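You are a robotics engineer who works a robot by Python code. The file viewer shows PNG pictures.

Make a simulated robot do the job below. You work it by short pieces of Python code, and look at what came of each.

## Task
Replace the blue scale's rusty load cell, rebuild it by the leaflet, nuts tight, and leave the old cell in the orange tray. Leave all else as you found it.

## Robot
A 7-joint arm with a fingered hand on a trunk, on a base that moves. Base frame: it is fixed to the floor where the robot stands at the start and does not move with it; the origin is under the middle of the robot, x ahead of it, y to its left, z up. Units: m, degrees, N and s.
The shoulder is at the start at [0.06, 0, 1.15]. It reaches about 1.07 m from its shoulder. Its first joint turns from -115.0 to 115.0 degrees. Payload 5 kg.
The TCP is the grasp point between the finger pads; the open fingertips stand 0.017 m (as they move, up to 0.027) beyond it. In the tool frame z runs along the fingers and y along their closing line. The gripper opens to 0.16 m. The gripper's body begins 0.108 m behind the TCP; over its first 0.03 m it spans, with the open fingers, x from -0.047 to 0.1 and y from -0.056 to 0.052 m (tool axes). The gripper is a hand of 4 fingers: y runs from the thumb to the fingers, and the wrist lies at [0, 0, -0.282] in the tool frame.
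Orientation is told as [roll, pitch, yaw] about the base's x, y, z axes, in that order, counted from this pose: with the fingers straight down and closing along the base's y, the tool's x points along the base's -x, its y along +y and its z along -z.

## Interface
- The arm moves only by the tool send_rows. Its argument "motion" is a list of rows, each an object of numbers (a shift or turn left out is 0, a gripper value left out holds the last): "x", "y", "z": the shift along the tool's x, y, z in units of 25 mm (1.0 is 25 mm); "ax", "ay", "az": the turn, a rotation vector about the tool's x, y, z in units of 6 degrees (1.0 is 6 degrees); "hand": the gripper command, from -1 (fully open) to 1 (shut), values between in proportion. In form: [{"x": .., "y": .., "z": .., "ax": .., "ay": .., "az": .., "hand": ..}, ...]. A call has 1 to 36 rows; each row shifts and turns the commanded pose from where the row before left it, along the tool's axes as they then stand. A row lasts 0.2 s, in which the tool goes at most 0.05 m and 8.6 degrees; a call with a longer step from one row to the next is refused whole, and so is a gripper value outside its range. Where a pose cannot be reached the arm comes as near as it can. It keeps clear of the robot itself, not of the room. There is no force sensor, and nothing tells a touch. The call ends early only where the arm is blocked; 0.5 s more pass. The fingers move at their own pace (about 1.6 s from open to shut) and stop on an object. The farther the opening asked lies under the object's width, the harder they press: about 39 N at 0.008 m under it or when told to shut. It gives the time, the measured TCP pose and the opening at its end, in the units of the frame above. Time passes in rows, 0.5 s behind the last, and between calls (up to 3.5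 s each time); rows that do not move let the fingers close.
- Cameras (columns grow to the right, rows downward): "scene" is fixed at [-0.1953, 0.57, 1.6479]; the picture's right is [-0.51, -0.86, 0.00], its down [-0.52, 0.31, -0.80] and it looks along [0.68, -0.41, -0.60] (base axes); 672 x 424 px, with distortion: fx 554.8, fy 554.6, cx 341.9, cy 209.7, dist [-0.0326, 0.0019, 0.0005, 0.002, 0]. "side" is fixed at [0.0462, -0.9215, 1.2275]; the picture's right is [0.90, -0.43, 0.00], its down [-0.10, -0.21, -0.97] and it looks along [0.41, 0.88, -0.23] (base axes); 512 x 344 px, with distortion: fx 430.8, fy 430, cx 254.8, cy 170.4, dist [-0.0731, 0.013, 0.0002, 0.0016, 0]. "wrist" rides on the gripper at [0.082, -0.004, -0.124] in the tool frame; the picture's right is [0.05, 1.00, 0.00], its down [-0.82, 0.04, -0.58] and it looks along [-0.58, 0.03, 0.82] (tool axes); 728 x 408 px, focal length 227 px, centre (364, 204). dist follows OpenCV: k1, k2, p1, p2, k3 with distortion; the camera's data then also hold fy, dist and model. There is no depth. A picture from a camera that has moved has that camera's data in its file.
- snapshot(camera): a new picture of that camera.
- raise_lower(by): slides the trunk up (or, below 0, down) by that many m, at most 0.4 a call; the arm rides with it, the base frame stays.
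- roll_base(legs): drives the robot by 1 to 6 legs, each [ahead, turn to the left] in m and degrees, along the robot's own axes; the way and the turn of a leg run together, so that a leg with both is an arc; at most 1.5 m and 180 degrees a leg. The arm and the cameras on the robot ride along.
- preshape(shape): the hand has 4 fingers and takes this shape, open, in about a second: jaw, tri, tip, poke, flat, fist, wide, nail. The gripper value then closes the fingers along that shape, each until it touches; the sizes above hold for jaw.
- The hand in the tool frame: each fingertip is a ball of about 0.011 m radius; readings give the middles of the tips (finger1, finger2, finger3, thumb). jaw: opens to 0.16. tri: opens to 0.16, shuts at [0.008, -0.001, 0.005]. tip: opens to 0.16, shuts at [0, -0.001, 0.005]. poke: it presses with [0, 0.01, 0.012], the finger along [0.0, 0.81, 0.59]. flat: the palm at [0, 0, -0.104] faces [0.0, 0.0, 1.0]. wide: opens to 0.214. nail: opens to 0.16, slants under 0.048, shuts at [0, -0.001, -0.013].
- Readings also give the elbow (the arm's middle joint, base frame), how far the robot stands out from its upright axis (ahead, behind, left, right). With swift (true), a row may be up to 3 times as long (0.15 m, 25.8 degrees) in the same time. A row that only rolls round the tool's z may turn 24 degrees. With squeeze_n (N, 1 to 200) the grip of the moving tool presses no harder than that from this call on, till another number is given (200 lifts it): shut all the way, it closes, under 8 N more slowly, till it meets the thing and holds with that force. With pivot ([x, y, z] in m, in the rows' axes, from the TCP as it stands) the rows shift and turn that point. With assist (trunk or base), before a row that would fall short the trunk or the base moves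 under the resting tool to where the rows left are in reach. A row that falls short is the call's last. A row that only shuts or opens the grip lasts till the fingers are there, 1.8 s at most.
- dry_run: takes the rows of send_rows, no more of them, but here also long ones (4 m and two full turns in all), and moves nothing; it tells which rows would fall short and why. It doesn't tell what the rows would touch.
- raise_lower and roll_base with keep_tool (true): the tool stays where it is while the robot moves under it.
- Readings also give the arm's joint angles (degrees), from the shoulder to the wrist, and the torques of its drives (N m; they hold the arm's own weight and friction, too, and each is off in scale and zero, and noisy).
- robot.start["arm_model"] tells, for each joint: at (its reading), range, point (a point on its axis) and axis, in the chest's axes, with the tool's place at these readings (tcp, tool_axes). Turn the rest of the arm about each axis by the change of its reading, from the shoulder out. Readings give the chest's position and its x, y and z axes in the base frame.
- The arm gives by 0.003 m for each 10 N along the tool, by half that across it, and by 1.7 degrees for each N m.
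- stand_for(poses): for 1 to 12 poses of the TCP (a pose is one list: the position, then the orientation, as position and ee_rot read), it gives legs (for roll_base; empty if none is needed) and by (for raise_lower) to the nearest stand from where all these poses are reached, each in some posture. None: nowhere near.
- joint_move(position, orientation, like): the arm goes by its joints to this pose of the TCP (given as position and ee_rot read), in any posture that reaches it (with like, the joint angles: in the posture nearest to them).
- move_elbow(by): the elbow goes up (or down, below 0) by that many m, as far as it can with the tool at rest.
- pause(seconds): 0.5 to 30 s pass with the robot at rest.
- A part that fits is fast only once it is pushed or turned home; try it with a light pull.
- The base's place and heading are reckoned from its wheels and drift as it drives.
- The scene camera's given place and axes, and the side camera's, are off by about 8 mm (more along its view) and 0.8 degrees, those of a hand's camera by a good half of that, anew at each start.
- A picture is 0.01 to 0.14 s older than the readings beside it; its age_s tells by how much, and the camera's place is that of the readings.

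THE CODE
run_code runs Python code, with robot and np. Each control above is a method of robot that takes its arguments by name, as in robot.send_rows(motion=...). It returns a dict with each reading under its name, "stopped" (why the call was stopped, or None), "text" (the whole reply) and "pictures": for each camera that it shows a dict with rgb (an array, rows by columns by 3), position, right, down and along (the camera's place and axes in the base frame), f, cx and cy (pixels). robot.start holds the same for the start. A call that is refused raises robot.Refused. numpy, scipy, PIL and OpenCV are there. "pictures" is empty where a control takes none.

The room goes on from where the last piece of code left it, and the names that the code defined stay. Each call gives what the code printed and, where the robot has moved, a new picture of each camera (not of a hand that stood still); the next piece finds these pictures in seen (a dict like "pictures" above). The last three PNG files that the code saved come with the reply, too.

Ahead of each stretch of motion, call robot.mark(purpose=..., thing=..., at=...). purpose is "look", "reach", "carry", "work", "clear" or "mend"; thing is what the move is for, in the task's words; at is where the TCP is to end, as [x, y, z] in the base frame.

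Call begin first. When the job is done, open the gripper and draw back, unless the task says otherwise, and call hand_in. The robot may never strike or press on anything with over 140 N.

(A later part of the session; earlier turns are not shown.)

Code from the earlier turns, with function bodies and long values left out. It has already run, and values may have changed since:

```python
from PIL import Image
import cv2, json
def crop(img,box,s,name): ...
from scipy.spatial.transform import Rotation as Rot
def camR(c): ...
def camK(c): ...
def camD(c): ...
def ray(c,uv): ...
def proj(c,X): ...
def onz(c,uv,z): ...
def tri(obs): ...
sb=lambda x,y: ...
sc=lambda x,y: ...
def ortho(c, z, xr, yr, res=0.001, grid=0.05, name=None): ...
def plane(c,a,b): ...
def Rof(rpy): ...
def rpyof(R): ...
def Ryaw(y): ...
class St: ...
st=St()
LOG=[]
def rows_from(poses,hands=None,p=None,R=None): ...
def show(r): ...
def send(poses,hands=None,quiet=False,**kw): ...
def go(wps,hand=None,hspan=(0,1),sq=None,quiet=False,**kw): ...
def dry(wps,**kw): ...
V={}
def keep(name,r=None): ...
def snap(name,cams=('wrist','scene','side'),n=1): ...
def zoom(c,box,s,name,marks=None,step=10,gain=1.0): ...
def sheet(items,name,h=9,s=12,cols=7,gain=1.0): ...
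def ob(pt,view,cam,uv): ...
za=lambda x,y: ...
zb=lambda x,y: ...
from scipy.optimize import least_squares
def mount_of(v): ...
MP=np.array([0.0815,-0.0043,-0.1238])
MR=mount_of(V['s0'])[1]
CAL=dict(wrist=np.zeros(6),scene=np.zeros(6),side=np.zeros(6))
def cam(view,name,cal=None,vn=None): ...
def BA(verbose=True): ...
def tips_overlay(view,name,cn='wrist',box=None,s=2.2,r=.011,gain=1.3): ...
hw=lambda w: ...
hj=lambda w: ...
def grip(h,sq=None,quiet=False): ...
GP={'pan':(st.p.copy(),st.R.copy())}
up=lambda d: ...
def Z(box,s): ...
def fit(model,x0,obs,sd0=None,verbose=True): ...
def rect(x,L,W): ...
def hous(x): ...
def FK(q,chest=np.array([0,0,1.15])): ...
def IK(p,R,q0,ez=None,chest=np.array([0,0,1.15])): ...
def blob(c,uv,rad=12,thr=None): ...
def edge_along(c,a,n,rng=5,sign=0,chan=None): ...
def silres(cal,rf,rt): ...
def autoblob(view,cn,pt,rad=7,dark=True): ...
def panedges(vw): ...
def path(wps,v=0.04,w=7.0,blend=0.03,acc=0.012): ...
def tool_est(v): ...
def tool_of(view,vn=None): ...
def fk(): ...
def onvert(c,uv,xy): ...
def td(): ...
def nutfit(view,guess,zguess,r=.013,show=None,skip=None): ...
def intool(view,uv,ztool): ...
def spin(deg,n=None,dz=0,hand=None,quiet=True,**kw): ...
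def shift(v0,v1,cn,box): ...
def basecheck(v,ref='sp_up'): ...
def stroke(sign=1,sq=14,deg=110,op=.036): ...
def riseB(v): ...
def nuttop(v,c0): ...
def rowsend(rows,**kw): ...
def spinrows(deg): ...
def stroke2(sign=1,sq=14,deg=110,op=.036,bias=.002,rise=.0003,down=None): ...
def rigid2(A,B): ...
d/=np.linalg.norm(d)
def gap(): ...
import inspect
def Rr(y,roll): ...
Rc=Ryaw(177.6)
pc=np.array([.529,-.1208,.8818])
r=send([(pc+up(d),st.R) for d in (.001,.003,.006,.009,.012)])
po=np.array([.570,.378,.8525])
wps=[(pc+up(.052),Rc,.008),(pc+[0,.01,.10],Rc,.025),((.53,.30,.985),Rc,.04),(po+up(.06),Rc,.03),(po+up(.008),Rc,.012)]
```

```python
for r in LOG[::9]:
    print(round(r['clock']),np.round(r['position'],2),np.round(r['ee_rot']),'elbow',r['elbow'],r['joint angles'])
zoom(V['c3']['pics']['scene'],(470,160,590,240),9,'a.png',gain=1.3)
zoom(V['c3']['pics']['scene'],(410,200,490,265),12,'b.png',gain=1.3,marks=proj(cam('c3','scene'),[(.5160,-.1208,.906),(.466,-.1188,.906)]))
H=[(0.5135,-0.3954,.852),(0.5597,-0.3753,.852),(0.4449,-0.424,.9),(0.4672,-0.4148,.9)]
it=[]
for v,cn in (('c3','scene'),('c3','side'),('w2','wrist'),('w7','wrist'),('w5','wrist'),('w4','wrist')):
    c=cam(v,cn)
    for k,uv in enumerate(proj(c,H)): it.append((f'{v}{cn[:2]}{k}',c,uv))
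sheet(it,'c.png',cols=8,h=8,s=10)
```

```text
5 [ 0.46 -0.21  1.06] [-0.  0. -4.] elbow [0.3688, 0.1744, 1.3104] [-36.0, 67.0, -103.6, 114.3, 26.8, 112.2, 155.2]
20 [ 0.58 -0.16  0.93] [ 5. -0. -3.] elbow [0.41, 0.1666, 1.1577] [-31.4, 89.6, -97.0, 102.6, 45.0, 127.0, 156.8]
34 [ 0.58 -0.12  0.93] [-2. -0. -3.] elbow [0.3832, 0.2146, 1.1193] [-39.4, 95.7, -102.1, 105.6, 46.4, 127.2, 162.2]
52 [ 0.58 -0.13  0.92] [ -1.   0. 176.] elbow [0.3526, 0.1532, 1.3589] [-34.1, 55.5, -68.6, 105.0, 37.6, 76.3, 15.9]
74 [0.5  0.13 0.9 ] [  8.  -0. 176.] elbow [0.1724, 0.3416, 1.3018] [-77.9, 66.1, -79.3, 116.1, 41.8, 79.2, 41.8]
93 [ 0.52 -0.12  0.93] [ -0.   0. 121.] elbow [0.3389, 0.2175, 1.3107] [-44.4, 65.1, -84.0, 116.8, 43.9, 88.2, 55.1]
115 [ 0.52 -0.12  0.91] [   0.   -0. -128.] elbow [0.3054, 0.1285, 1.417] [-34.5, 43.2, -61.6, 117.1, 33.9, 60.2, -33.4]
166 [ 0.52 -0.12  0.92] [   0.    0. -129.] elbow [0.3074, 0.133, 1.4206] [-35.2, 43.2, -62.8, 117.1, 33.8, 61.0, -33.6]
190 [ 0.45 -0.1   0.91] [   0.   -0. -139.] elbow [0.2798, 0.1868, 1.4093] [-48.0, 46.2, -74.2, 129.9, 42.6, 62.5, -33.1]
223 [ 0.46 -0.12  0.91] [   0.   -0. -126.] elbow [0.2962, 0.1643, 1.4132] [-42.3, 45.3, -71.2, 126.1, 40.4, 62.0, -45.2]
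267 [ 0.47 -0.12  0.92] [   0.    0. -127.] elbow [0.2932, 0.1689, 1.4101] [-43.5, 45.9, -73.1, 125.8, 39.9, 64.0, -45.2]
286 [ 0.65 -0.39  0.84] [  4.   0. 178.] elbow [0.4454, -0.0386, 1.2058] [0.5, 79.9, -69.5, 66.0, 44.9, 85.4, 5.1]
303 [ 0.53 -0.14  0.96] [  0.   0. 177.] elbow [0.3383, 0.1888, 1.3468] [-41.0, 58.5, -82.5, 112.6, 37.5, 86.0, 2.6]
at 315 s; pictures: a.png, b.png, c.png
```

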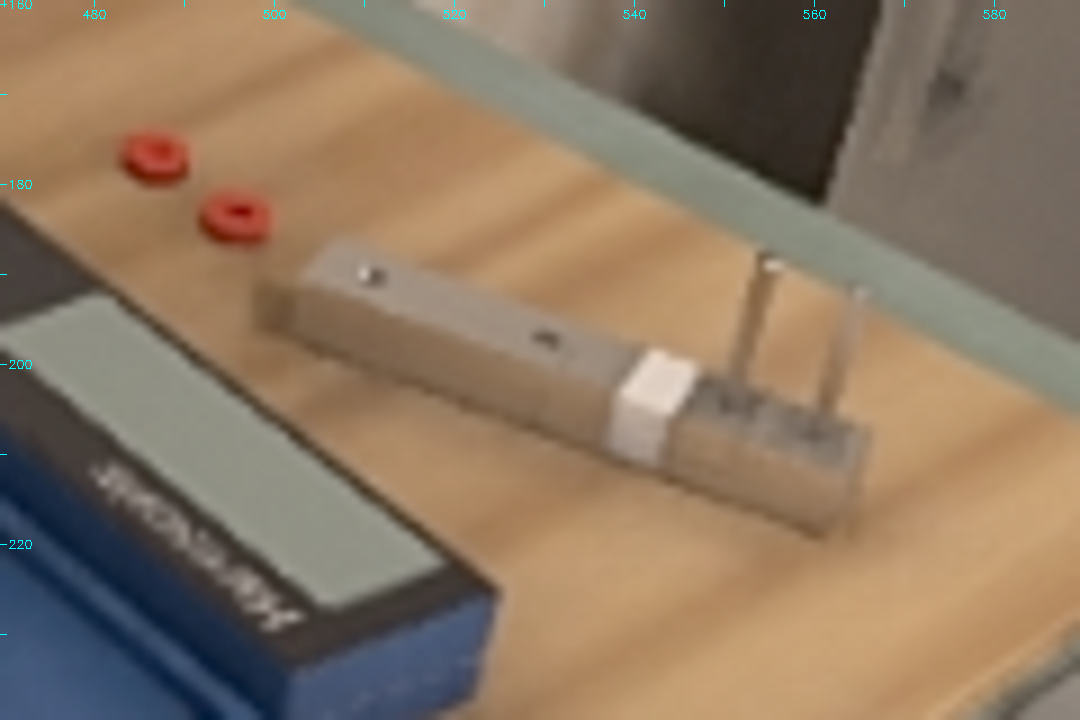

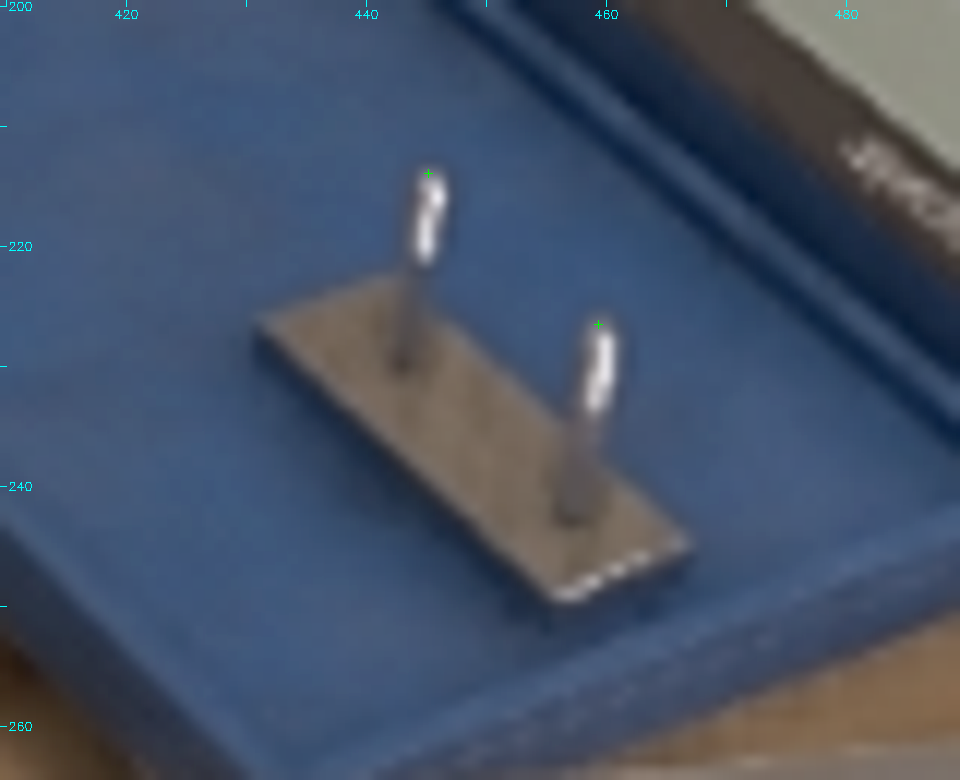

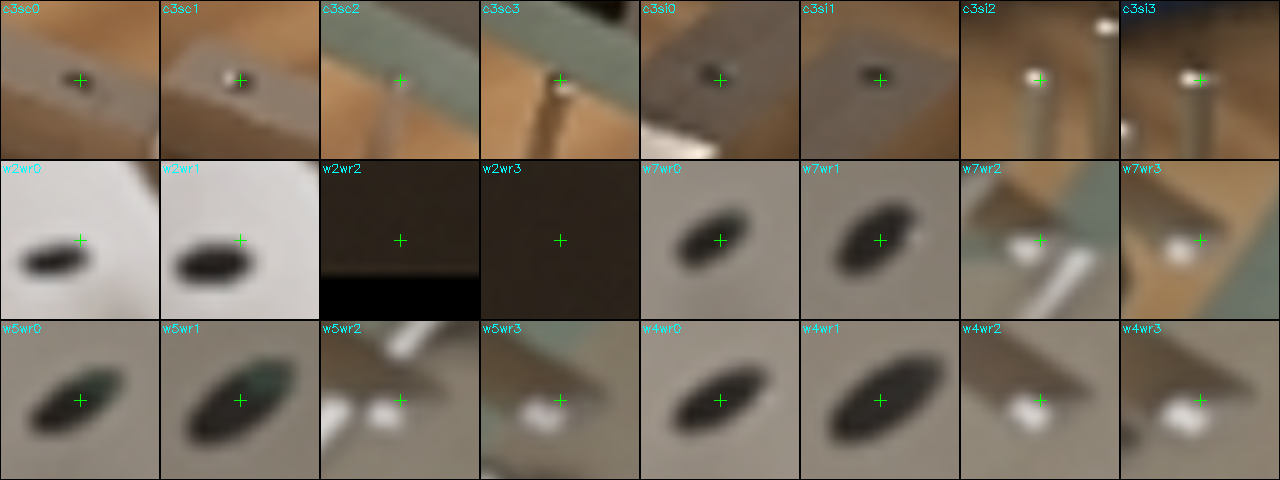

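```python
def blob(c,uv,r=5,dark=True,it=4):
    g=c['rgb'].astype('f').mean(2);g=g if dark else -g;uv=np.array(uv,float)
    for i in range(it):
        u,v=np.round(uv).astype(int);R_=int(r)+1;yy,xx=np.mgrid[v-R_:v+R_+1,u-R_:u+R_+1];sub=g[yy,xx];m=(xx-uv[0])**2+(yy-uv[1])**2<r**2
        lo=sub[m].min();hi=np.percentile(sub[m],80);w=np.clip((.5*(hi+lo)-sub)/(hi-lo+1e-6)*3+.5,0,1)*m
        uv=np.array([(w*xx).sum(),(w*yy).sum()])/w.sum()
    return uv
NH=[]
for k in (0,1):
    ob=[]
    for v,cn,r in (('c3','scene',2.5),('c3','side',2.5),('w2','wrist',7),('w6','wrist',7),('w7','wrist',7),('w5','wrist',8),('w4','wrist',8),('c0','wrist',9)):
        c=cam(v,cn);uv=blob(c,proj(c,H[k])[0],r);ob.append((c,uv))
    X,e=tri(ob);NH.append(X);print(X,e)
d=NH[1]-NH[0];print(np.linalg.norm(d),np.degrees(np.arctan2(d[1],d[0])))
go([(po+up(-.0005),Rc,.005)]);fk()
grip(hj(.045))
snap('c4',n=2)
tips_overlay('c4','a.png',box=(240,0,490,300),s=3.4)
```

```text
[ 0.5134 -0.3933  0.853 ] [0.0009, 0.001, 0.001, 0.0007, 0.0006, 0.0004, 0.0006, 0.0006]
Traceback (most recent call last):
  File "code84", line 12, in <module>
    c=cam(v,cn);uv=blob(c,proj(c,H[k])[0],r);ob.append((c,uv))
                   ~~~~^^^^^^^^^^^^^^^^^^^^^
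  File "code84", line 4, in blob
    u,v=np.round(uv).astype(int);R_=int(r)+1;yy,xx=np.mgrid[v-R_:v+R_+1,u-R_:u+R_+1];sub=g[yy,xx];m=(xx-uv[0])**2+(yy-uv[1])**2<r**2
                                                                                         ~^^^^^^^
IndexError: index 728 is out of bounds for axis 1 with size 728
at 315 s; pictures: none, as the robot has not moved
```

```python
NH=[]
for k in (0,1):
    ob=[]
    for v,cn,r in (('c3','scene',2.5),('c3','side',2.5),('w2','wrist',7),('w6','wrist',7),('w7','wrist',7),('w5','wrist',8),('w4','wrist',8)):
        c=cam(v,cn);uv=blob(c,proj(c,H[k])[0],r);ob.append((c,uv))
    X,e=tri(ob);NH.append(X);print(X,e)
d=NH[1]-NH[0];print(np.linalg.norm(d),np.degrees(np.arctan2(d[1],d[0])))
go([(po+up(-.0005),Rc,.005)]);fk()
grip(hj(.045))
snap('c4',n=2)
tips_overlay('c4','a.png',box=(240,0,490,300),s=3.4)
yn=np.degrees(np.arctan2(d[1],d[0]));Rn=Ryaw(yn);pn=NH[0]-.013*np.array([np.cos(np.radians(yn)),np.sin(np.radians(yn)),0]);pn[2]=.853
wps=[(po+up(.085),Rc,.025),((.52,.27,1.0),Ryaw(160)),((.49,0,1.01),Ryaw(100)),((.49,-.33,.99),Ryaw(35)),(pn+up(.075),Rn,.03)]
dry(wps,w=8);
```

```text
[ 0.5133 -0.3933  0.8529] [0.0008, 0.0009, 0.001, 0.0006, 0.0007, 0.0005, 0.0007]
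[ 0.5592 -0.3738  0.8529] [0.0018, 0.0007, 0.0012, 0.0009, 0.0007, 0.0005, 0.0008]
0.04988698628458948 23.007714206369844
t 316.1 pos [0.5709, 0.3768, 0.8511] rot [0.0, 0.0, 177.3] w 0.0225 stopped None
  err mm [ 0.9 -1.2 -0.9] q [-78.0, 85.0, -82.2, 83.5, 53.4, 99.7, 57.3] tq [1.11, -23.95, -20.7, -1.27, 0.07, -0.07, 0.01]
  est [0.5711 0.3768 0.8506] est-cmd [ 1.1 -1.2 -1.4] [-0.02  0.02 -0.32]
t 317.3 pos [0.5709, 0.3771, 0.8511] rot [0.0, 0.1, 177.3] w 0.0466 stopped None
  err mm [ 0.9 -0.9 -0.9] q [-78.0, 85.0, -82.2, 83.5, 53.4, 99.7, 57.3] tq [1.01, -23.06, -19.9, -0.75, -0.03, -0.23, -0.08]
  tips [[0.0303, 0.033, 0.0059], [0.0003, 0.033, 0.0065], [-0.0306, 0.0329, 0.0058], [0.0001, -0.0364, 0.0035]]
28 every row is in reach
fingertips at the last pose, as now bent (base frame): [[0.46, -0.38, 0.92], [0.488, -0.368, 0.92], [0.516, -0.357, 0.92], [0.515, -0.432, 0.922]]
at 317 s; pictures: scene, wrist, side, a.png
```

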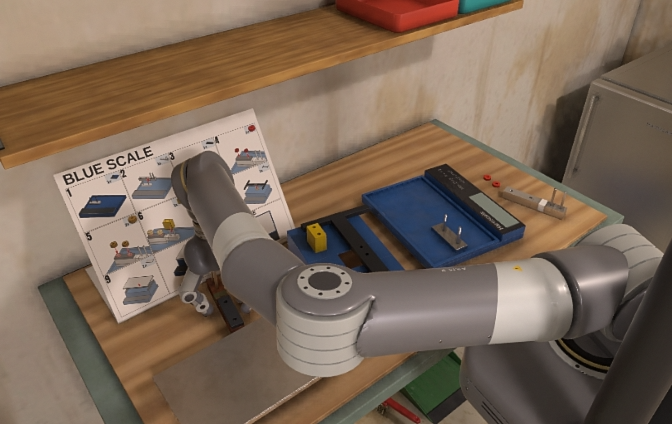

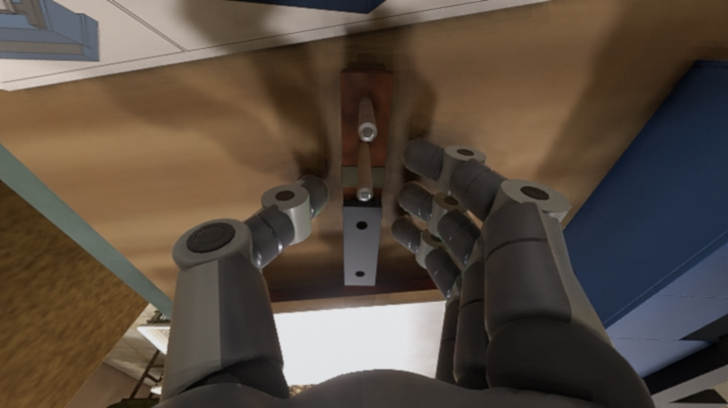

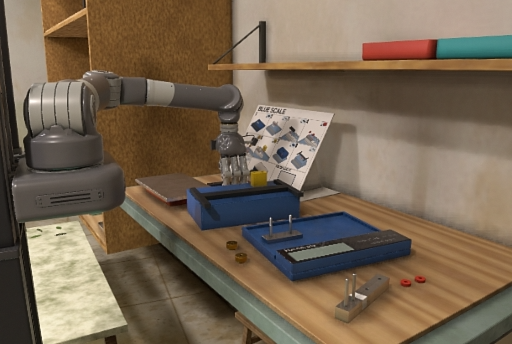

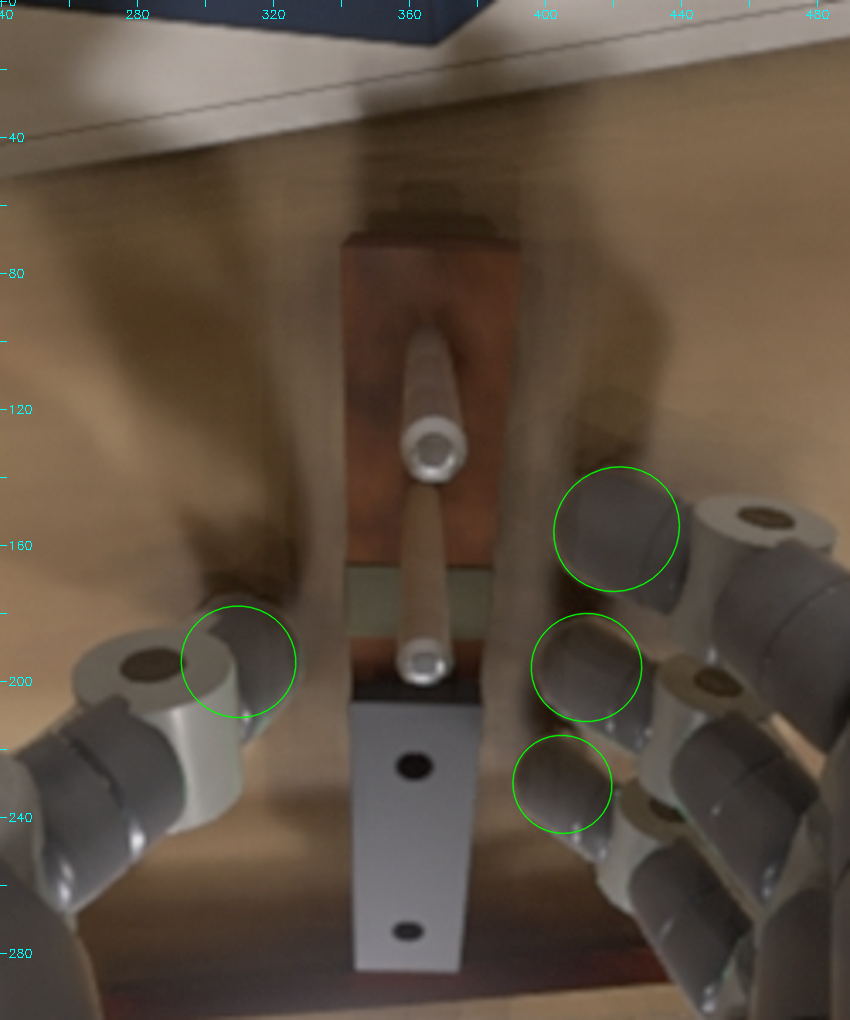

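```python
GP['oldpark']=(st.p.copy(),st.R.copy())
robot.mark(purpose='reach',thing='new load cell',at=pn.tolist())
go(wps,w=8);fk()
snap('n0',n=2)
c=cam('n0','wrist')
M=[NH[0],NH[1]]+[NH[0]-s*d/np.linalg.norm(d)+up(.048) for s in (.0505,.0745)]
zoom(c,(280,60,460,260),5,'a.png',gain=1.2,marks=proj(c,M))
```

```text
t 323.3 pos [0.4995, -0.3996, 0.9255] rot [-0.1, 0.0, 23.1] w 0.0457 stopped None
  err mm [-1.8448 -1.2099 -2.5   ] q [-3.8, 91.8, -99.5, 92.2, 48.3, 123.8, 115.7] tq [0.62, -21.5, -21.37, 0.55, 0.08, -0.2, -0.13]
  est [ 0.5002 -0.3999  0.9252] est-cmd [-1.2 -1.5 -2.8] [-0.03 -0.01  0.07]
at 323 s; pictures: scene, wrist, side, a.png
```

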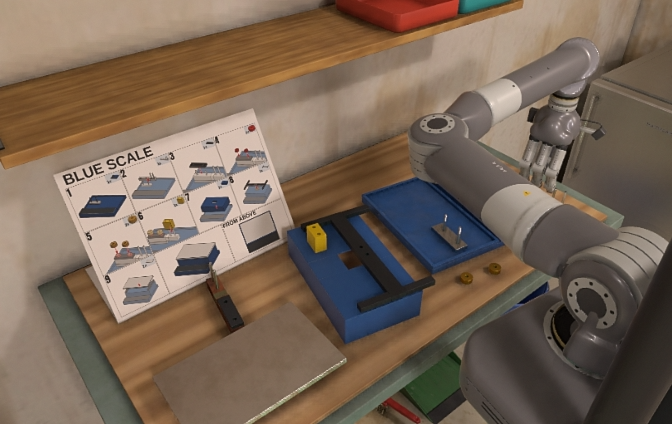

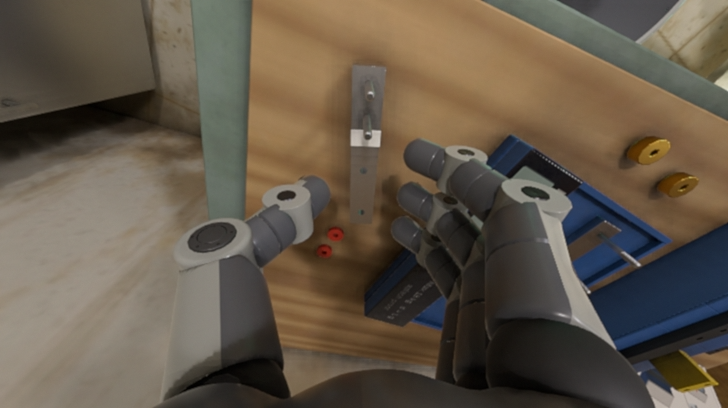

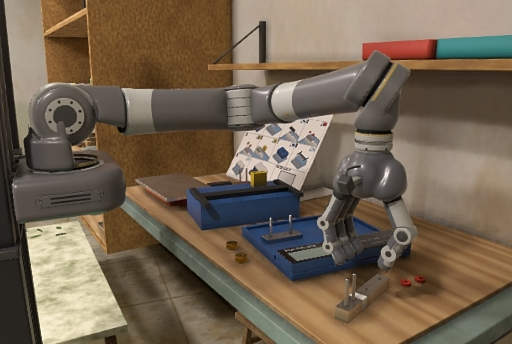

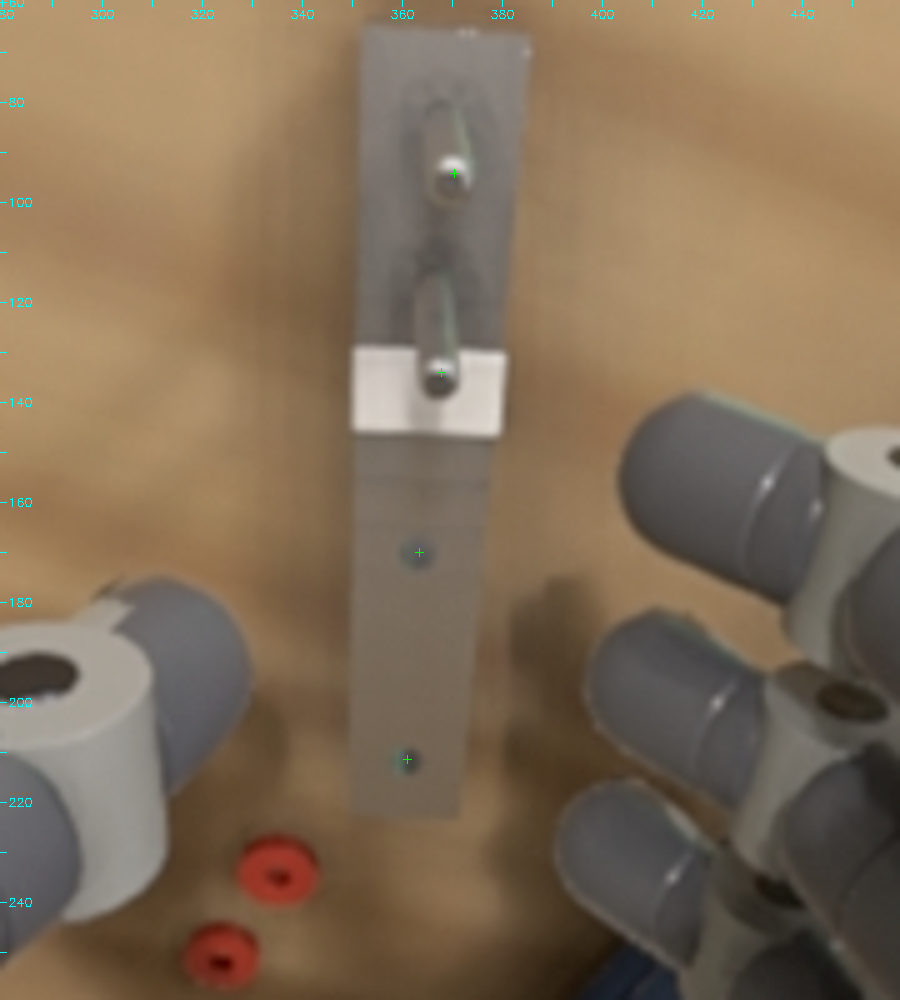

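```python
pn2=np.array([.5016,-.3968,.8535])
go([(pn2+up(.015),Rn,.02),(pn2,Rn,.007)]);fk()
grip(1,20);fk()
snap('n1',n=2)
GP['new']=(st.p.copy(),st.R.copy())
robot.mark(purpose='carry',thing='new load cell',at=[.529,-.121,.882])
go([(pn2+up(.03),Rn,.012)]);fk();print(st.last['fingertips'])
snap('n2',n=2)
a=tips_overlay('n1',None,box=(300,40,440,310),s=3.6);b=tips_overlay('n2',None,box=(300,40,440,310),s=3.6)
Image.fromarray(np.hstack([a,b])).save('a.png')
zoom(V['n2']['pics']['side'],(310,230,430,330),9,'b.png',gain=1.2)
```

```text
t 325.2 pos [0.5026, -0.3968, 0.8507] rot [0.0, 0.0, 23.0] w 0.0455 stopped None
  err mm [ 1.   0.  -2.8] q [-4.5, 100.2, -97.3, 93.1, 58.5, 120.9, 118.2] tq [1.18, -21.77, -19.87, 1.4, 0.0, -0.2, -0.07]
  est [ 0.5015 -0.3975  0.8505] est-cmd [-0.1 -0.7 -3. ] [ 0.01 -0.02  0.06]
t 326.3 pos [0.5024, -0.3971, 0.851] rot [-0.1, 0.0, 23.0] w 0.023 stopped None
  err mm [ 0.8 -0.3 -2.5] q [-4.6, 100.2, -97.4, 93.2, 58.5, 120.9, 118.2] tq [0.53, -21.8, -19.73, 1.68, 0.01, -0.16, -0.13]
  tips [[0.0303, 0.0213, 0.0063], [0.0007, 0.0211, 0.0055], [-0.0305, 0.0207, 0.0073], [-0.0004, -0.0253, 0.004]]
  est [ 0.5015 -0.3975  0.851 ] est-cmd [-0.1 -0.7 -2.5] [-0.09 -0.05  0.07]
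t 327.5 pos [0.5011, -0.3985, 0.8817] rot [-0.1, 0.0, 23.0] w 0.021 stopped None
  err mm [-0.5 -1.7 -1.8] q [-4.5, 96.5, -98.0, 93.2, 54.3, 121.7, 117.3] tq [1.25, -22.81, -21.74, 0.85, -0.01, -0.03, -0.05]
  est [ 0.501  -0.3982  0.8818] est-cmd [-0.6 -1.4 -1.7] [-0.07 -0.06  0.01]
[[0.0292, 0.0199, 0.0062], [0.0004, 0.0196, 0.0057], [-0.0303, 0.0203, 0.0058], [0.0, -0.0234, 0.0038]]
at 327 s; pictures: scene, wrist, side, a.png, b.png
```

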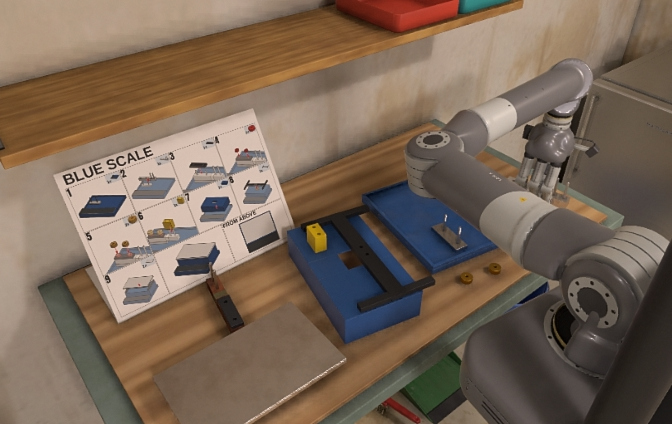

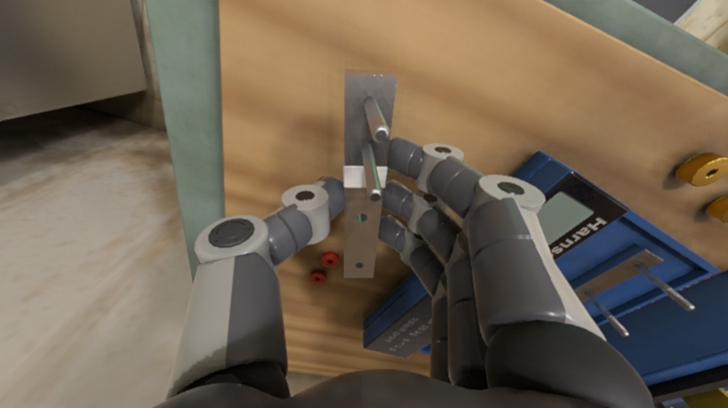

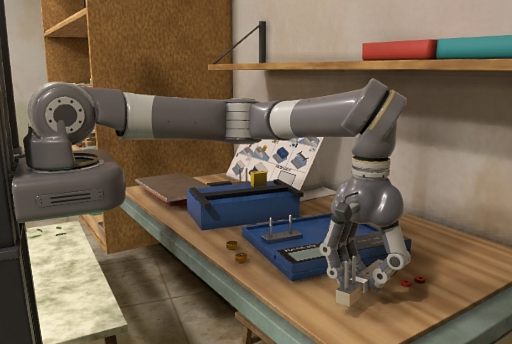

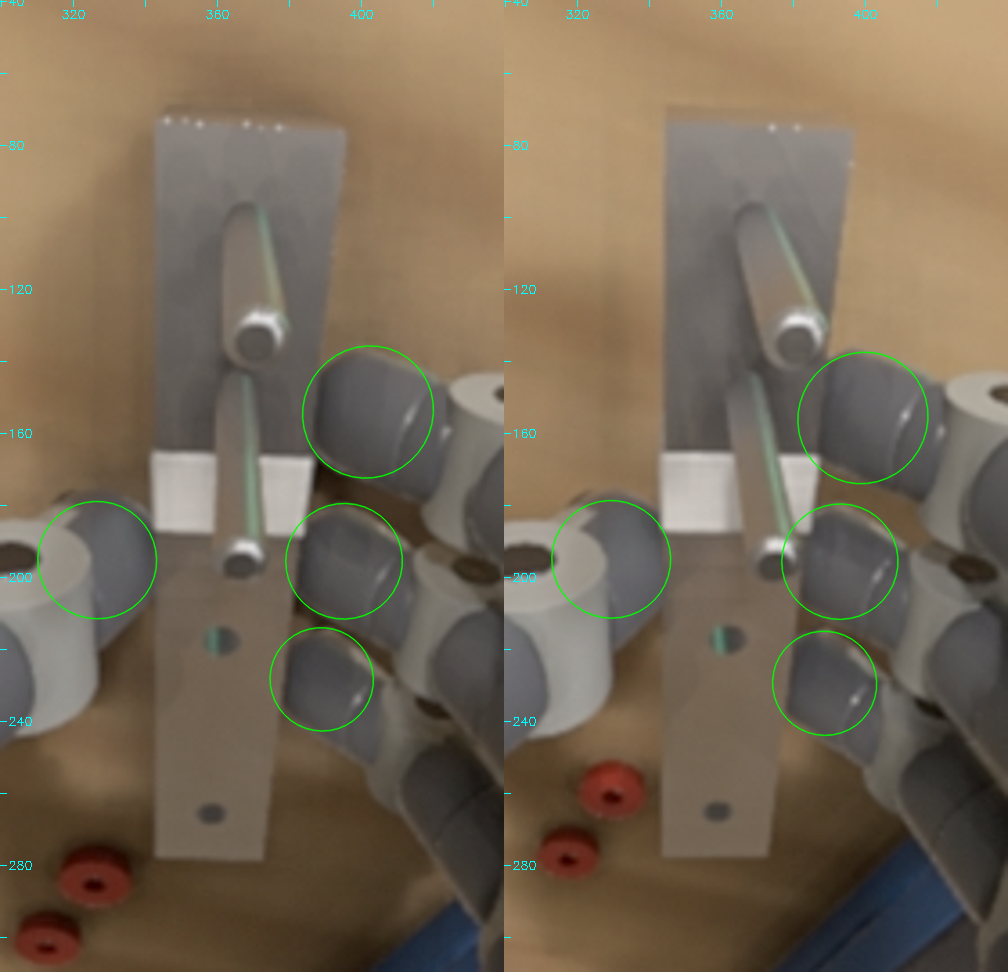

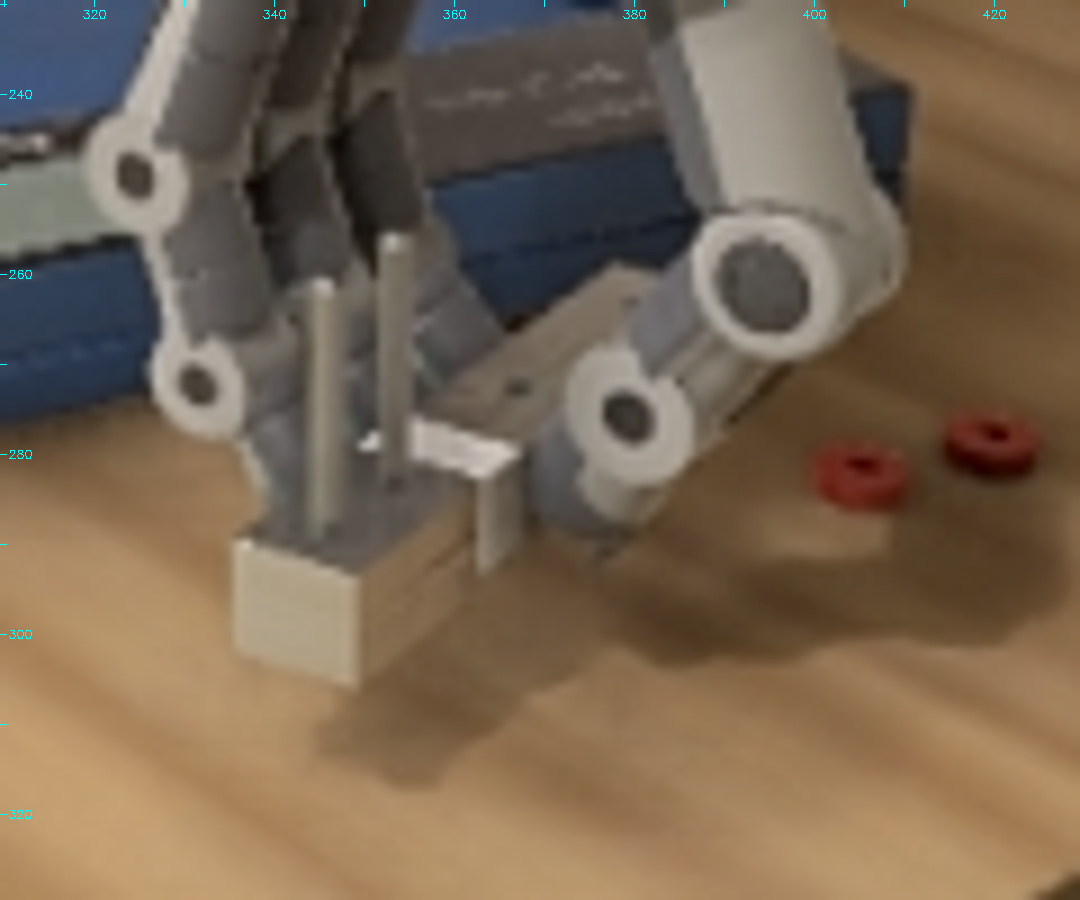

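```python
def projtool(X):
    k=CAL['wrist'];Rc=Rot.from_rotvec(k[3:]).as_matrix()@MR;Xc=(np.atleast_2d(X)-(MP+k[:3]))@Rc.T
    return np.c_[364+226.7*Xc[:,0]/Xc[:,2],204+226.7*Xc[:,1]/Xc[:,2]]
z_=Z((300,40),3.6)
f1=dict(p2=z_(256,342),p1=z_(241,565),hB=z_(221.5,641),hA=z_(211.5,813.5),c1=z_(155,119),c2=z_(346,129),c3=z_(155,857),c4=z_(263,860))
for k,uv in f1.items(): print(k,np.round(uv,1),intool('n1',uv,-.002 if k[0]!='p' else -.0505))
c=cam('n1','wrist');c2=cam('n2','wrist')
f2=dict(p2=z_(795-504,343),p1=z_(774-504,565),hB=z_(728-504,640),hA=z_(717-504,811),c1=z_(666-504,121),c2=z_(855-504,129),c3=z_(663-504,856),c4=z_(769-504,857))
sheet([(k,c,uv) for k,uv in f1.items()]+[(k,c2,uv) for k,uv in f2.items()],'a.png',cols=8,h=11,s=8)
for v,o in (('c0',[(363.8,242.3),(360.8,290.5)]),('c2',[(363.5,228.7),(360.3,277.7)]),('w7',[(341,175),(341.8,218)]),('w4',[(363.5,195)]),('w5',[None,(359.8,237.7)])):
    print(v,[None if uv is None else onz(cam(v,'wrist'),uv,.906) for uv in o])
it=[]
for v in ('c0','c1','c2','w7','w4','w5','n2','n0'):
    cc=cam(v,'wrist')
    for uv in proj(cc,[(.5160,-.1208,.906),(.466,-.1188,.906)]): it.append((v,cc,uv))
sheet(it,'b.png',cols=8,h=9,s=10)
```

```text
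p2 [370.8 134.6] [ 0.0598 -0.0015 -0.0505]
p1 [366.6 196.6] [ 0.0353 -0.0014 -0.0505]
hB [361.2 217.7] [-0.0139 -0.0013 -0.002 ]
hA [358.4 265.6] [-0.064  -0.0013 -0.002 ]
c1 [342.7  72.7] [ 0.0726 -0.0141 -0.002 ]
c2 [395.8  75.5] [ 0.0728  0.011  -0.002 ]
c3 [342.7 277.7] [-0.0802 -0.0141 -0.002 ]
c4 [372.7 278.5] [-0.0802  0.0117 -0.002 ]
c0 [array([ 0.5158, -0.1206,  0.906 ]), array([ 0.4672, -0.1187,  0.906 ])]
c2 [array([ 0.5155, -0.1212,  0.906 ]), array([ 0.4653, -0.119 ,  0.906 ])]
w7 [array([ 0.5162, -0.1208,  0.906 ]), array([ 0.4666, -0.1191,  0.906 ])]
w4 [array([ 0.5158, -0.1206,  0.906 ])]
w5 [None, array([ 0.4654, -0.1189,  0.906 ])]
at 327 s; pictures: a.png, b.png
```

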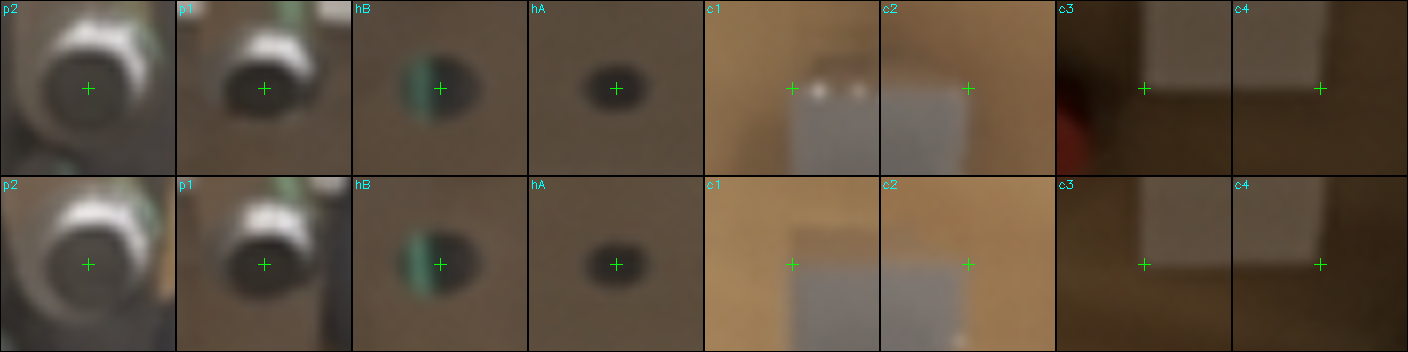

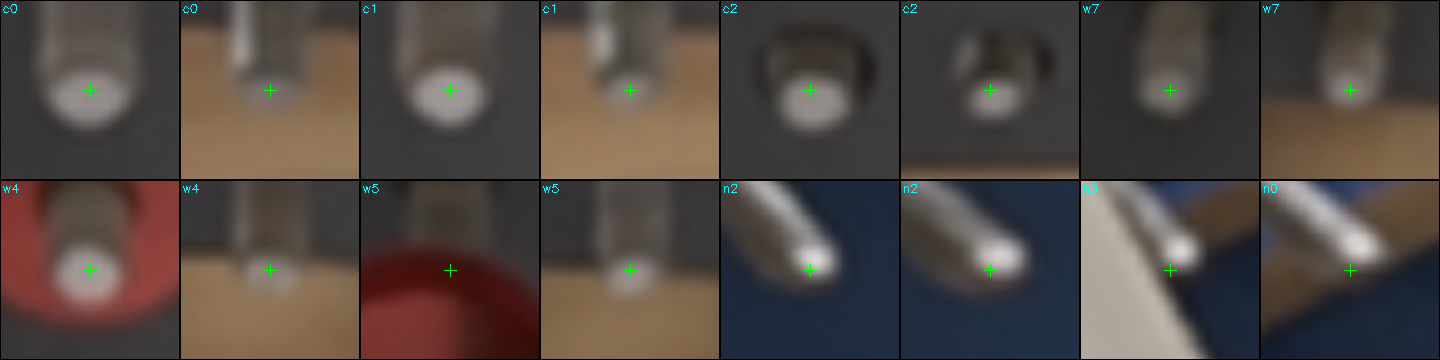

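```python
CM={k:intool('n1',uv,-.002 if k[0]!='p' else -.0505) for k,uv in f1.items()}
o_=CM['hB'].copy();CM={k:v-o_ for k,v in CM.items()}   # cell frame = tool axes in n1, origin inner hole top
def cellpose(f,x0=None):
    ks=list(f)
    def res(x):
        Rm=Rot.from_rotvec(x[3:]).as_matrix();return np.r_[(projtool(np.array([x[:3]+Rm@CM[k] for k in ks]))-np.array([f[k] for k in ks])).ravel(),(x[2]-o_[2])/.002*.3]
    s=least_squares(res,np.r_[o_,0,0,0],x_scale='jac');print('  in hand mm',(s.x[:3]*1000).round(2),'deg',np.degrees(s.x[3:]).round(2),'rms',np.sqrt((s.fun**2).mean()).round(2))
    return s.x[:3],Rot.from_rotvec(s.x[3:]).as_matrix()
t_,Q_=cellpose(f2)
SB=np.array([.5157,-.1208,.906]);SA=np.array([.4657,-.1188,.906]);ys=180+np.degrees(np.arctan2(*(SB-SA)[1::-1]));print(ys)
def cell_tcp(t,Q,ztop):
    R=Ryaw(ys)@Q.T;return np.r_[SB[:2],ztop]-R@t,R
ph,Rhov=cell_tcp(t_,Q_,.906+.020+.008);print(ph,rpyof(Rhov))
ph_c=ph+[0,.0006,.002]
wps=[((.501,-.385,.965),Ryaw(35),.03),((.515,-.25,.99),Ryaw(105)),(ph_c+[0,-.02,.04],Rhov,.03),(ph_c+up(.012),Rhov,.012),(ph_c,Rhov,.006)]
dry(wps,w=7);
```

```text
in hand mm [-14.01  -0.66  -1.39] deg [2.86 0.06 0.11] rms 0.21
177.70938995736148
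[ 0.5297 -0.1221  0.9326] [  2.8629  -0.0664 177.8209]
30 every row is in reach
fingertips at the last pose, as now bent (base frame): [[0.559, -0.143, 0.928], [0.529, -0.142, 0.928], [0.499, -0.141, 0.928], [0.531, -0.099, 0.927]]
at 327 s; pictures: scene, wrist, side
```

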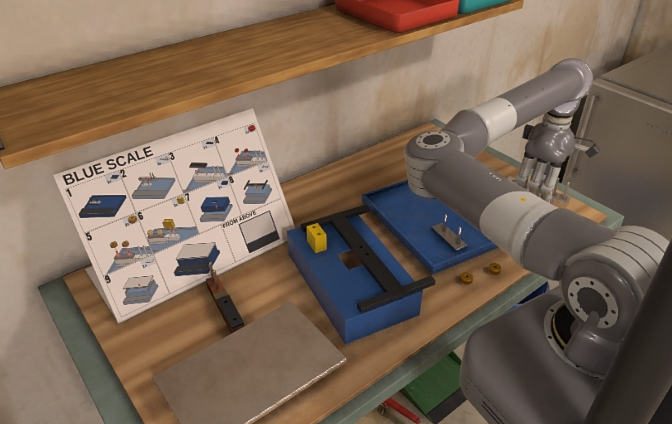

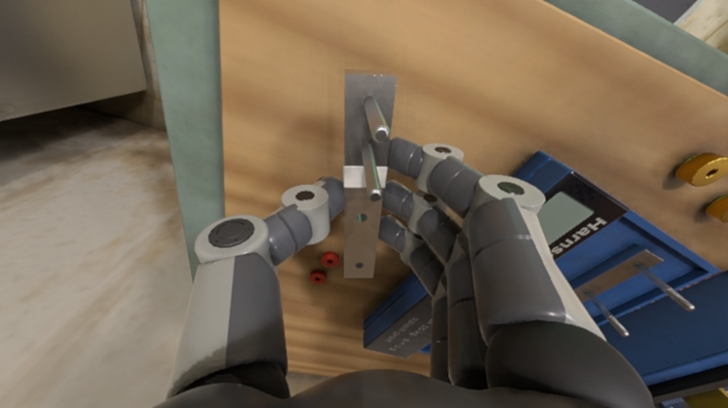

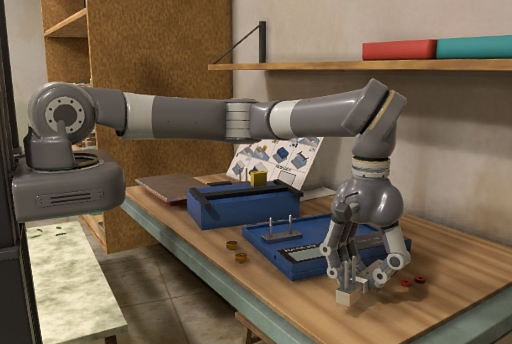

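```python
go(wps,w=7);fk();print(st.last['fingertips'])
snap('n3',n=2)
def track(ref,fr,v,h=7,rng=5):
    A=V[ref]['pics']['wrist']['rgb'].astype('f').mean(2);B=V[v]['pics']['wrist']['rgb'].astype('f').mean(2);out={}
    for k,uv in fr.items():
        T=cv2.getRectSubPix(A,(2*h+1,2*h+1),tuple(map(float,uv)));S=cv2.getRectSubPix(B,(2*(h+rng)+1,2*(h+rng)+1),tuple(map(float,uv)))
        m=cv2.matchTemplate(S,T,cv2.TM_CCOEFF_NORMED);m2=cv2.resize(m,None,fx=10,fy=10,interpolation=cv2.INTER_CUBIC);j,i=np.unravel_index(m2.argmax(),m2.shape)
        out[k]=np.array(uv)+[(i+.5)/10-.5-rng,(j+.5)/10-.5-rng]
        print('  ',k,(out[k]-uv).round(1),round(float(m2.max()),2),end=';')
    print();return out
f3=track('n2',f2,'n3')
sheet([(k,cam('n2','wrist'),uv) for k,uv in f2.items()]+[(k,cam('n3','wrist'),uv) for k,uv in f3.items()],'a.png',cols=8,h=11,s=8)
zoom(V['n3']['pics']['side'],(240,170,340,250),11,'b.png',gain=1.3)
zoom(V['n3']['pics']['scene'],(400,170,490,265),10,'c.png',gain=1.3)
```

```text
t 333.8 pos [0.5291, -0.1219, 0.9317] rot [2.8, 0.0, 177.5] w 0.021 stopped None
  err mm [-0.5698 -0.4432 -2.9248] q [-44.3, 60.7, -80.0, 114.9, 41.9, 80.0, 6.6] tq [1.23, -17.71, -19.2, -3.04, 0.06, -0.45, -0.1]
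  est [ 0.5285 -0.1227  0.9318] est-cmd [-1.1 -1.2 -2.8] [ 0.14 -0.04 -0.33]
[[0.0307, 0.019, 0.0061], [0.0003, 0.0194, 0.0061], [-0.0297, 0.0185, 0.0065], [0.0, -0.0234, 0.0038]]
   p2 [5.4 5.3] 0.37;   p1 [ 4.2 -5.3] -0.13;   hB [-2.2  0.2] 0.81;   hA [-0.6 -0.2] 0.98;   c1 [ 5.4 -1.2] -0.0;   c2 [ 5.4 -3.3] 0.4;   c3 [-0.4  0.6] 0.79;   c4 [-0.2 -5.4] 0.32;
at 334 s; pictures: scene, wrist, side, a.png, b.png, c.png
```

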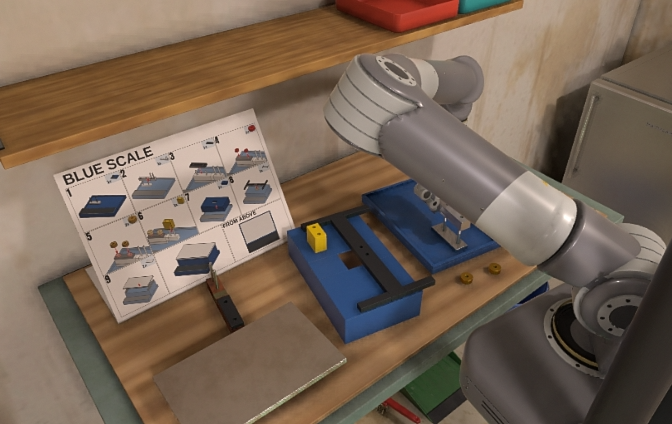

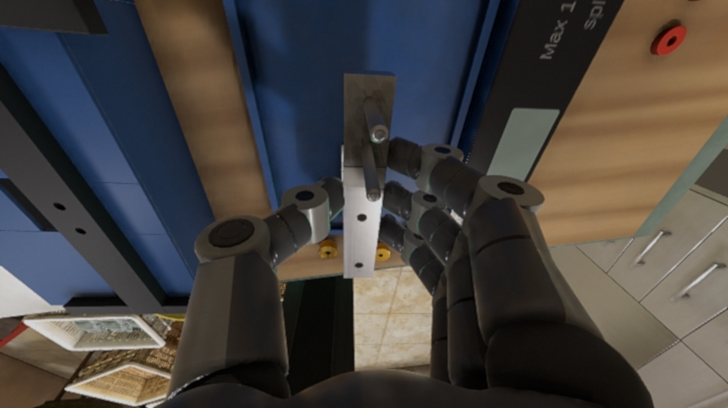

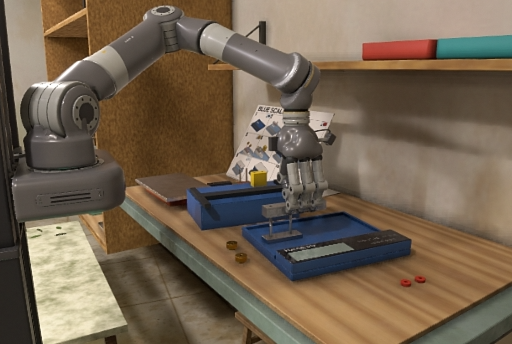

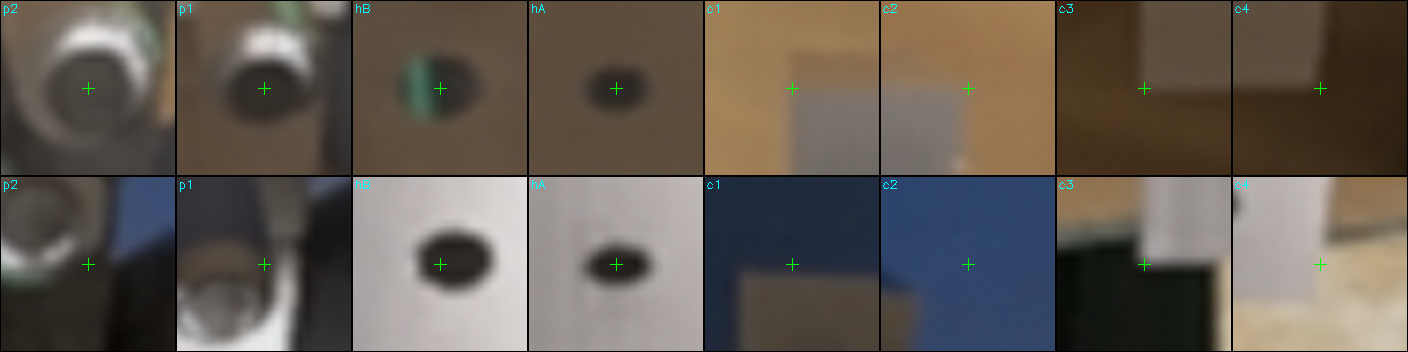

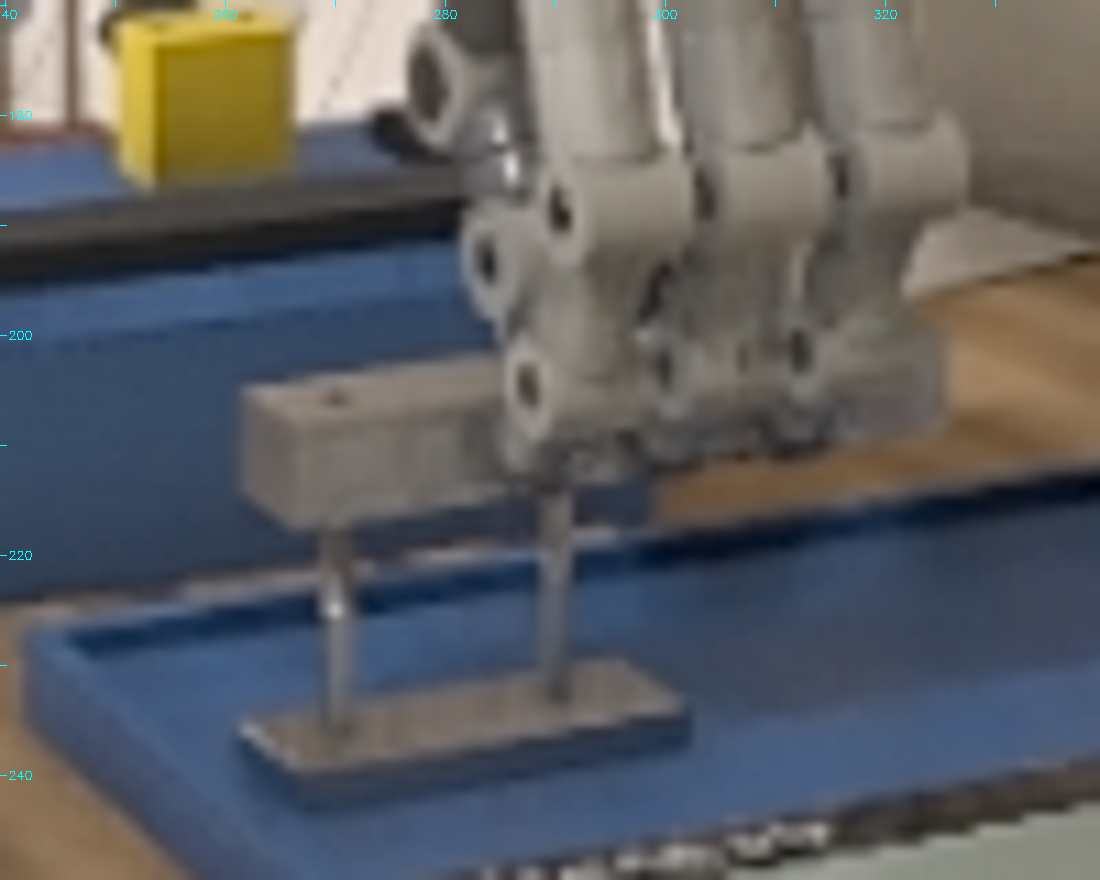

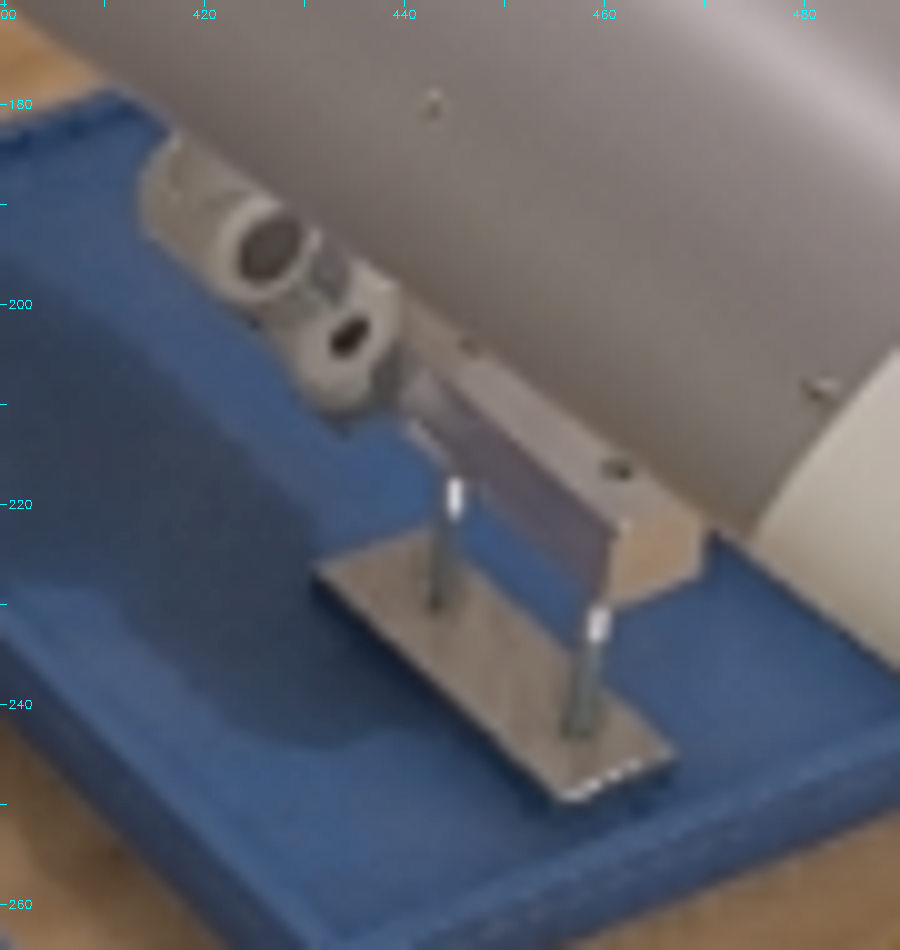

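```python
dd=dict(p2=(-.7,-.45),p1=(-1.05,.45),hB=(-.3,-.2),hA=(-.35,-.1),c1=(-1.1,-.2),c2=(-.6,.6),c3=(-.9,.5),c4=(-.6,-.3))
f3={k:np.array(f2[k])+dd[k] for k in f2}
t_,Q_=cellpose(f3)
def cellerr(v,t,Q):
    p,R=tool_of(v);out=[]
    for k,S in (('hB',SB),('hA',SA)):
        X=p+R@(t+Q@(CM[k]+[0,0,.020]));out.append(X);print('  ',k,'bottom - stud top mm',((X-S)*1000).round(1))
    print('   cell rpy',rpyof(R@Q));return out
cellerr('n3',t_,Q_)
p,R=tool_of('n3');W={k:p+R@(t_+Q_@CM[k]) for k in CM}
for cn,ob in (('side',dict(hA=Z((240,170),11)(337,398))),('scene',dict(hA=Z((400,170),10)(618,469),hB=Z((400,170),10)(468,346)))):
    cc=cam('n3',cn)
    for k,uv in ob.items(): print(cn,k,np.round(uv,2),proj(cc,W[k])[0])
for cn,ob in (('side',[(Z((240,170),11)(337,735),SA),(Z((240,170),11)(557,700),SB)]),('scene',[(Z((400,170),10)(579,733),SA),(Z((400,170),10)(438,607),SB)])):
    for uv,S in ob: print(cn,'stud foot',np.round(uv,2),proj(cam('n3',cn),np.r_[S[:2],.8635])[0])
```

```text
in hand mm [-14.03  -1.1   -1.45] deg [2.96 0.04 0.17] rms 0.27
   hB bottom - stud top mm [-1.  -0.   7.1]
   hA bottom - stud top mm [-1.   0.2  7.1]
   cell rpy [ -0.2633  -0.0433 177.3252]
side hA [270.18 205.73] [269.9856 205.8781]
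scene hA [461.35 216.45] [461.4174 216.9456]
scene hB [446.35 204.15] [447.0229 204.3852]
side stud foot [270.18 236.36] [270.255  235.1787]
side stud foot [290.18 233.18] [289.9284 231.9275]
scene stud foot [457.45 242.85] [456.9218 241.763 ]
scene stud foot [443.35 230.25] [443.0781 228.9752]
at 334 s; pictures: none, as the robot has not moved
```

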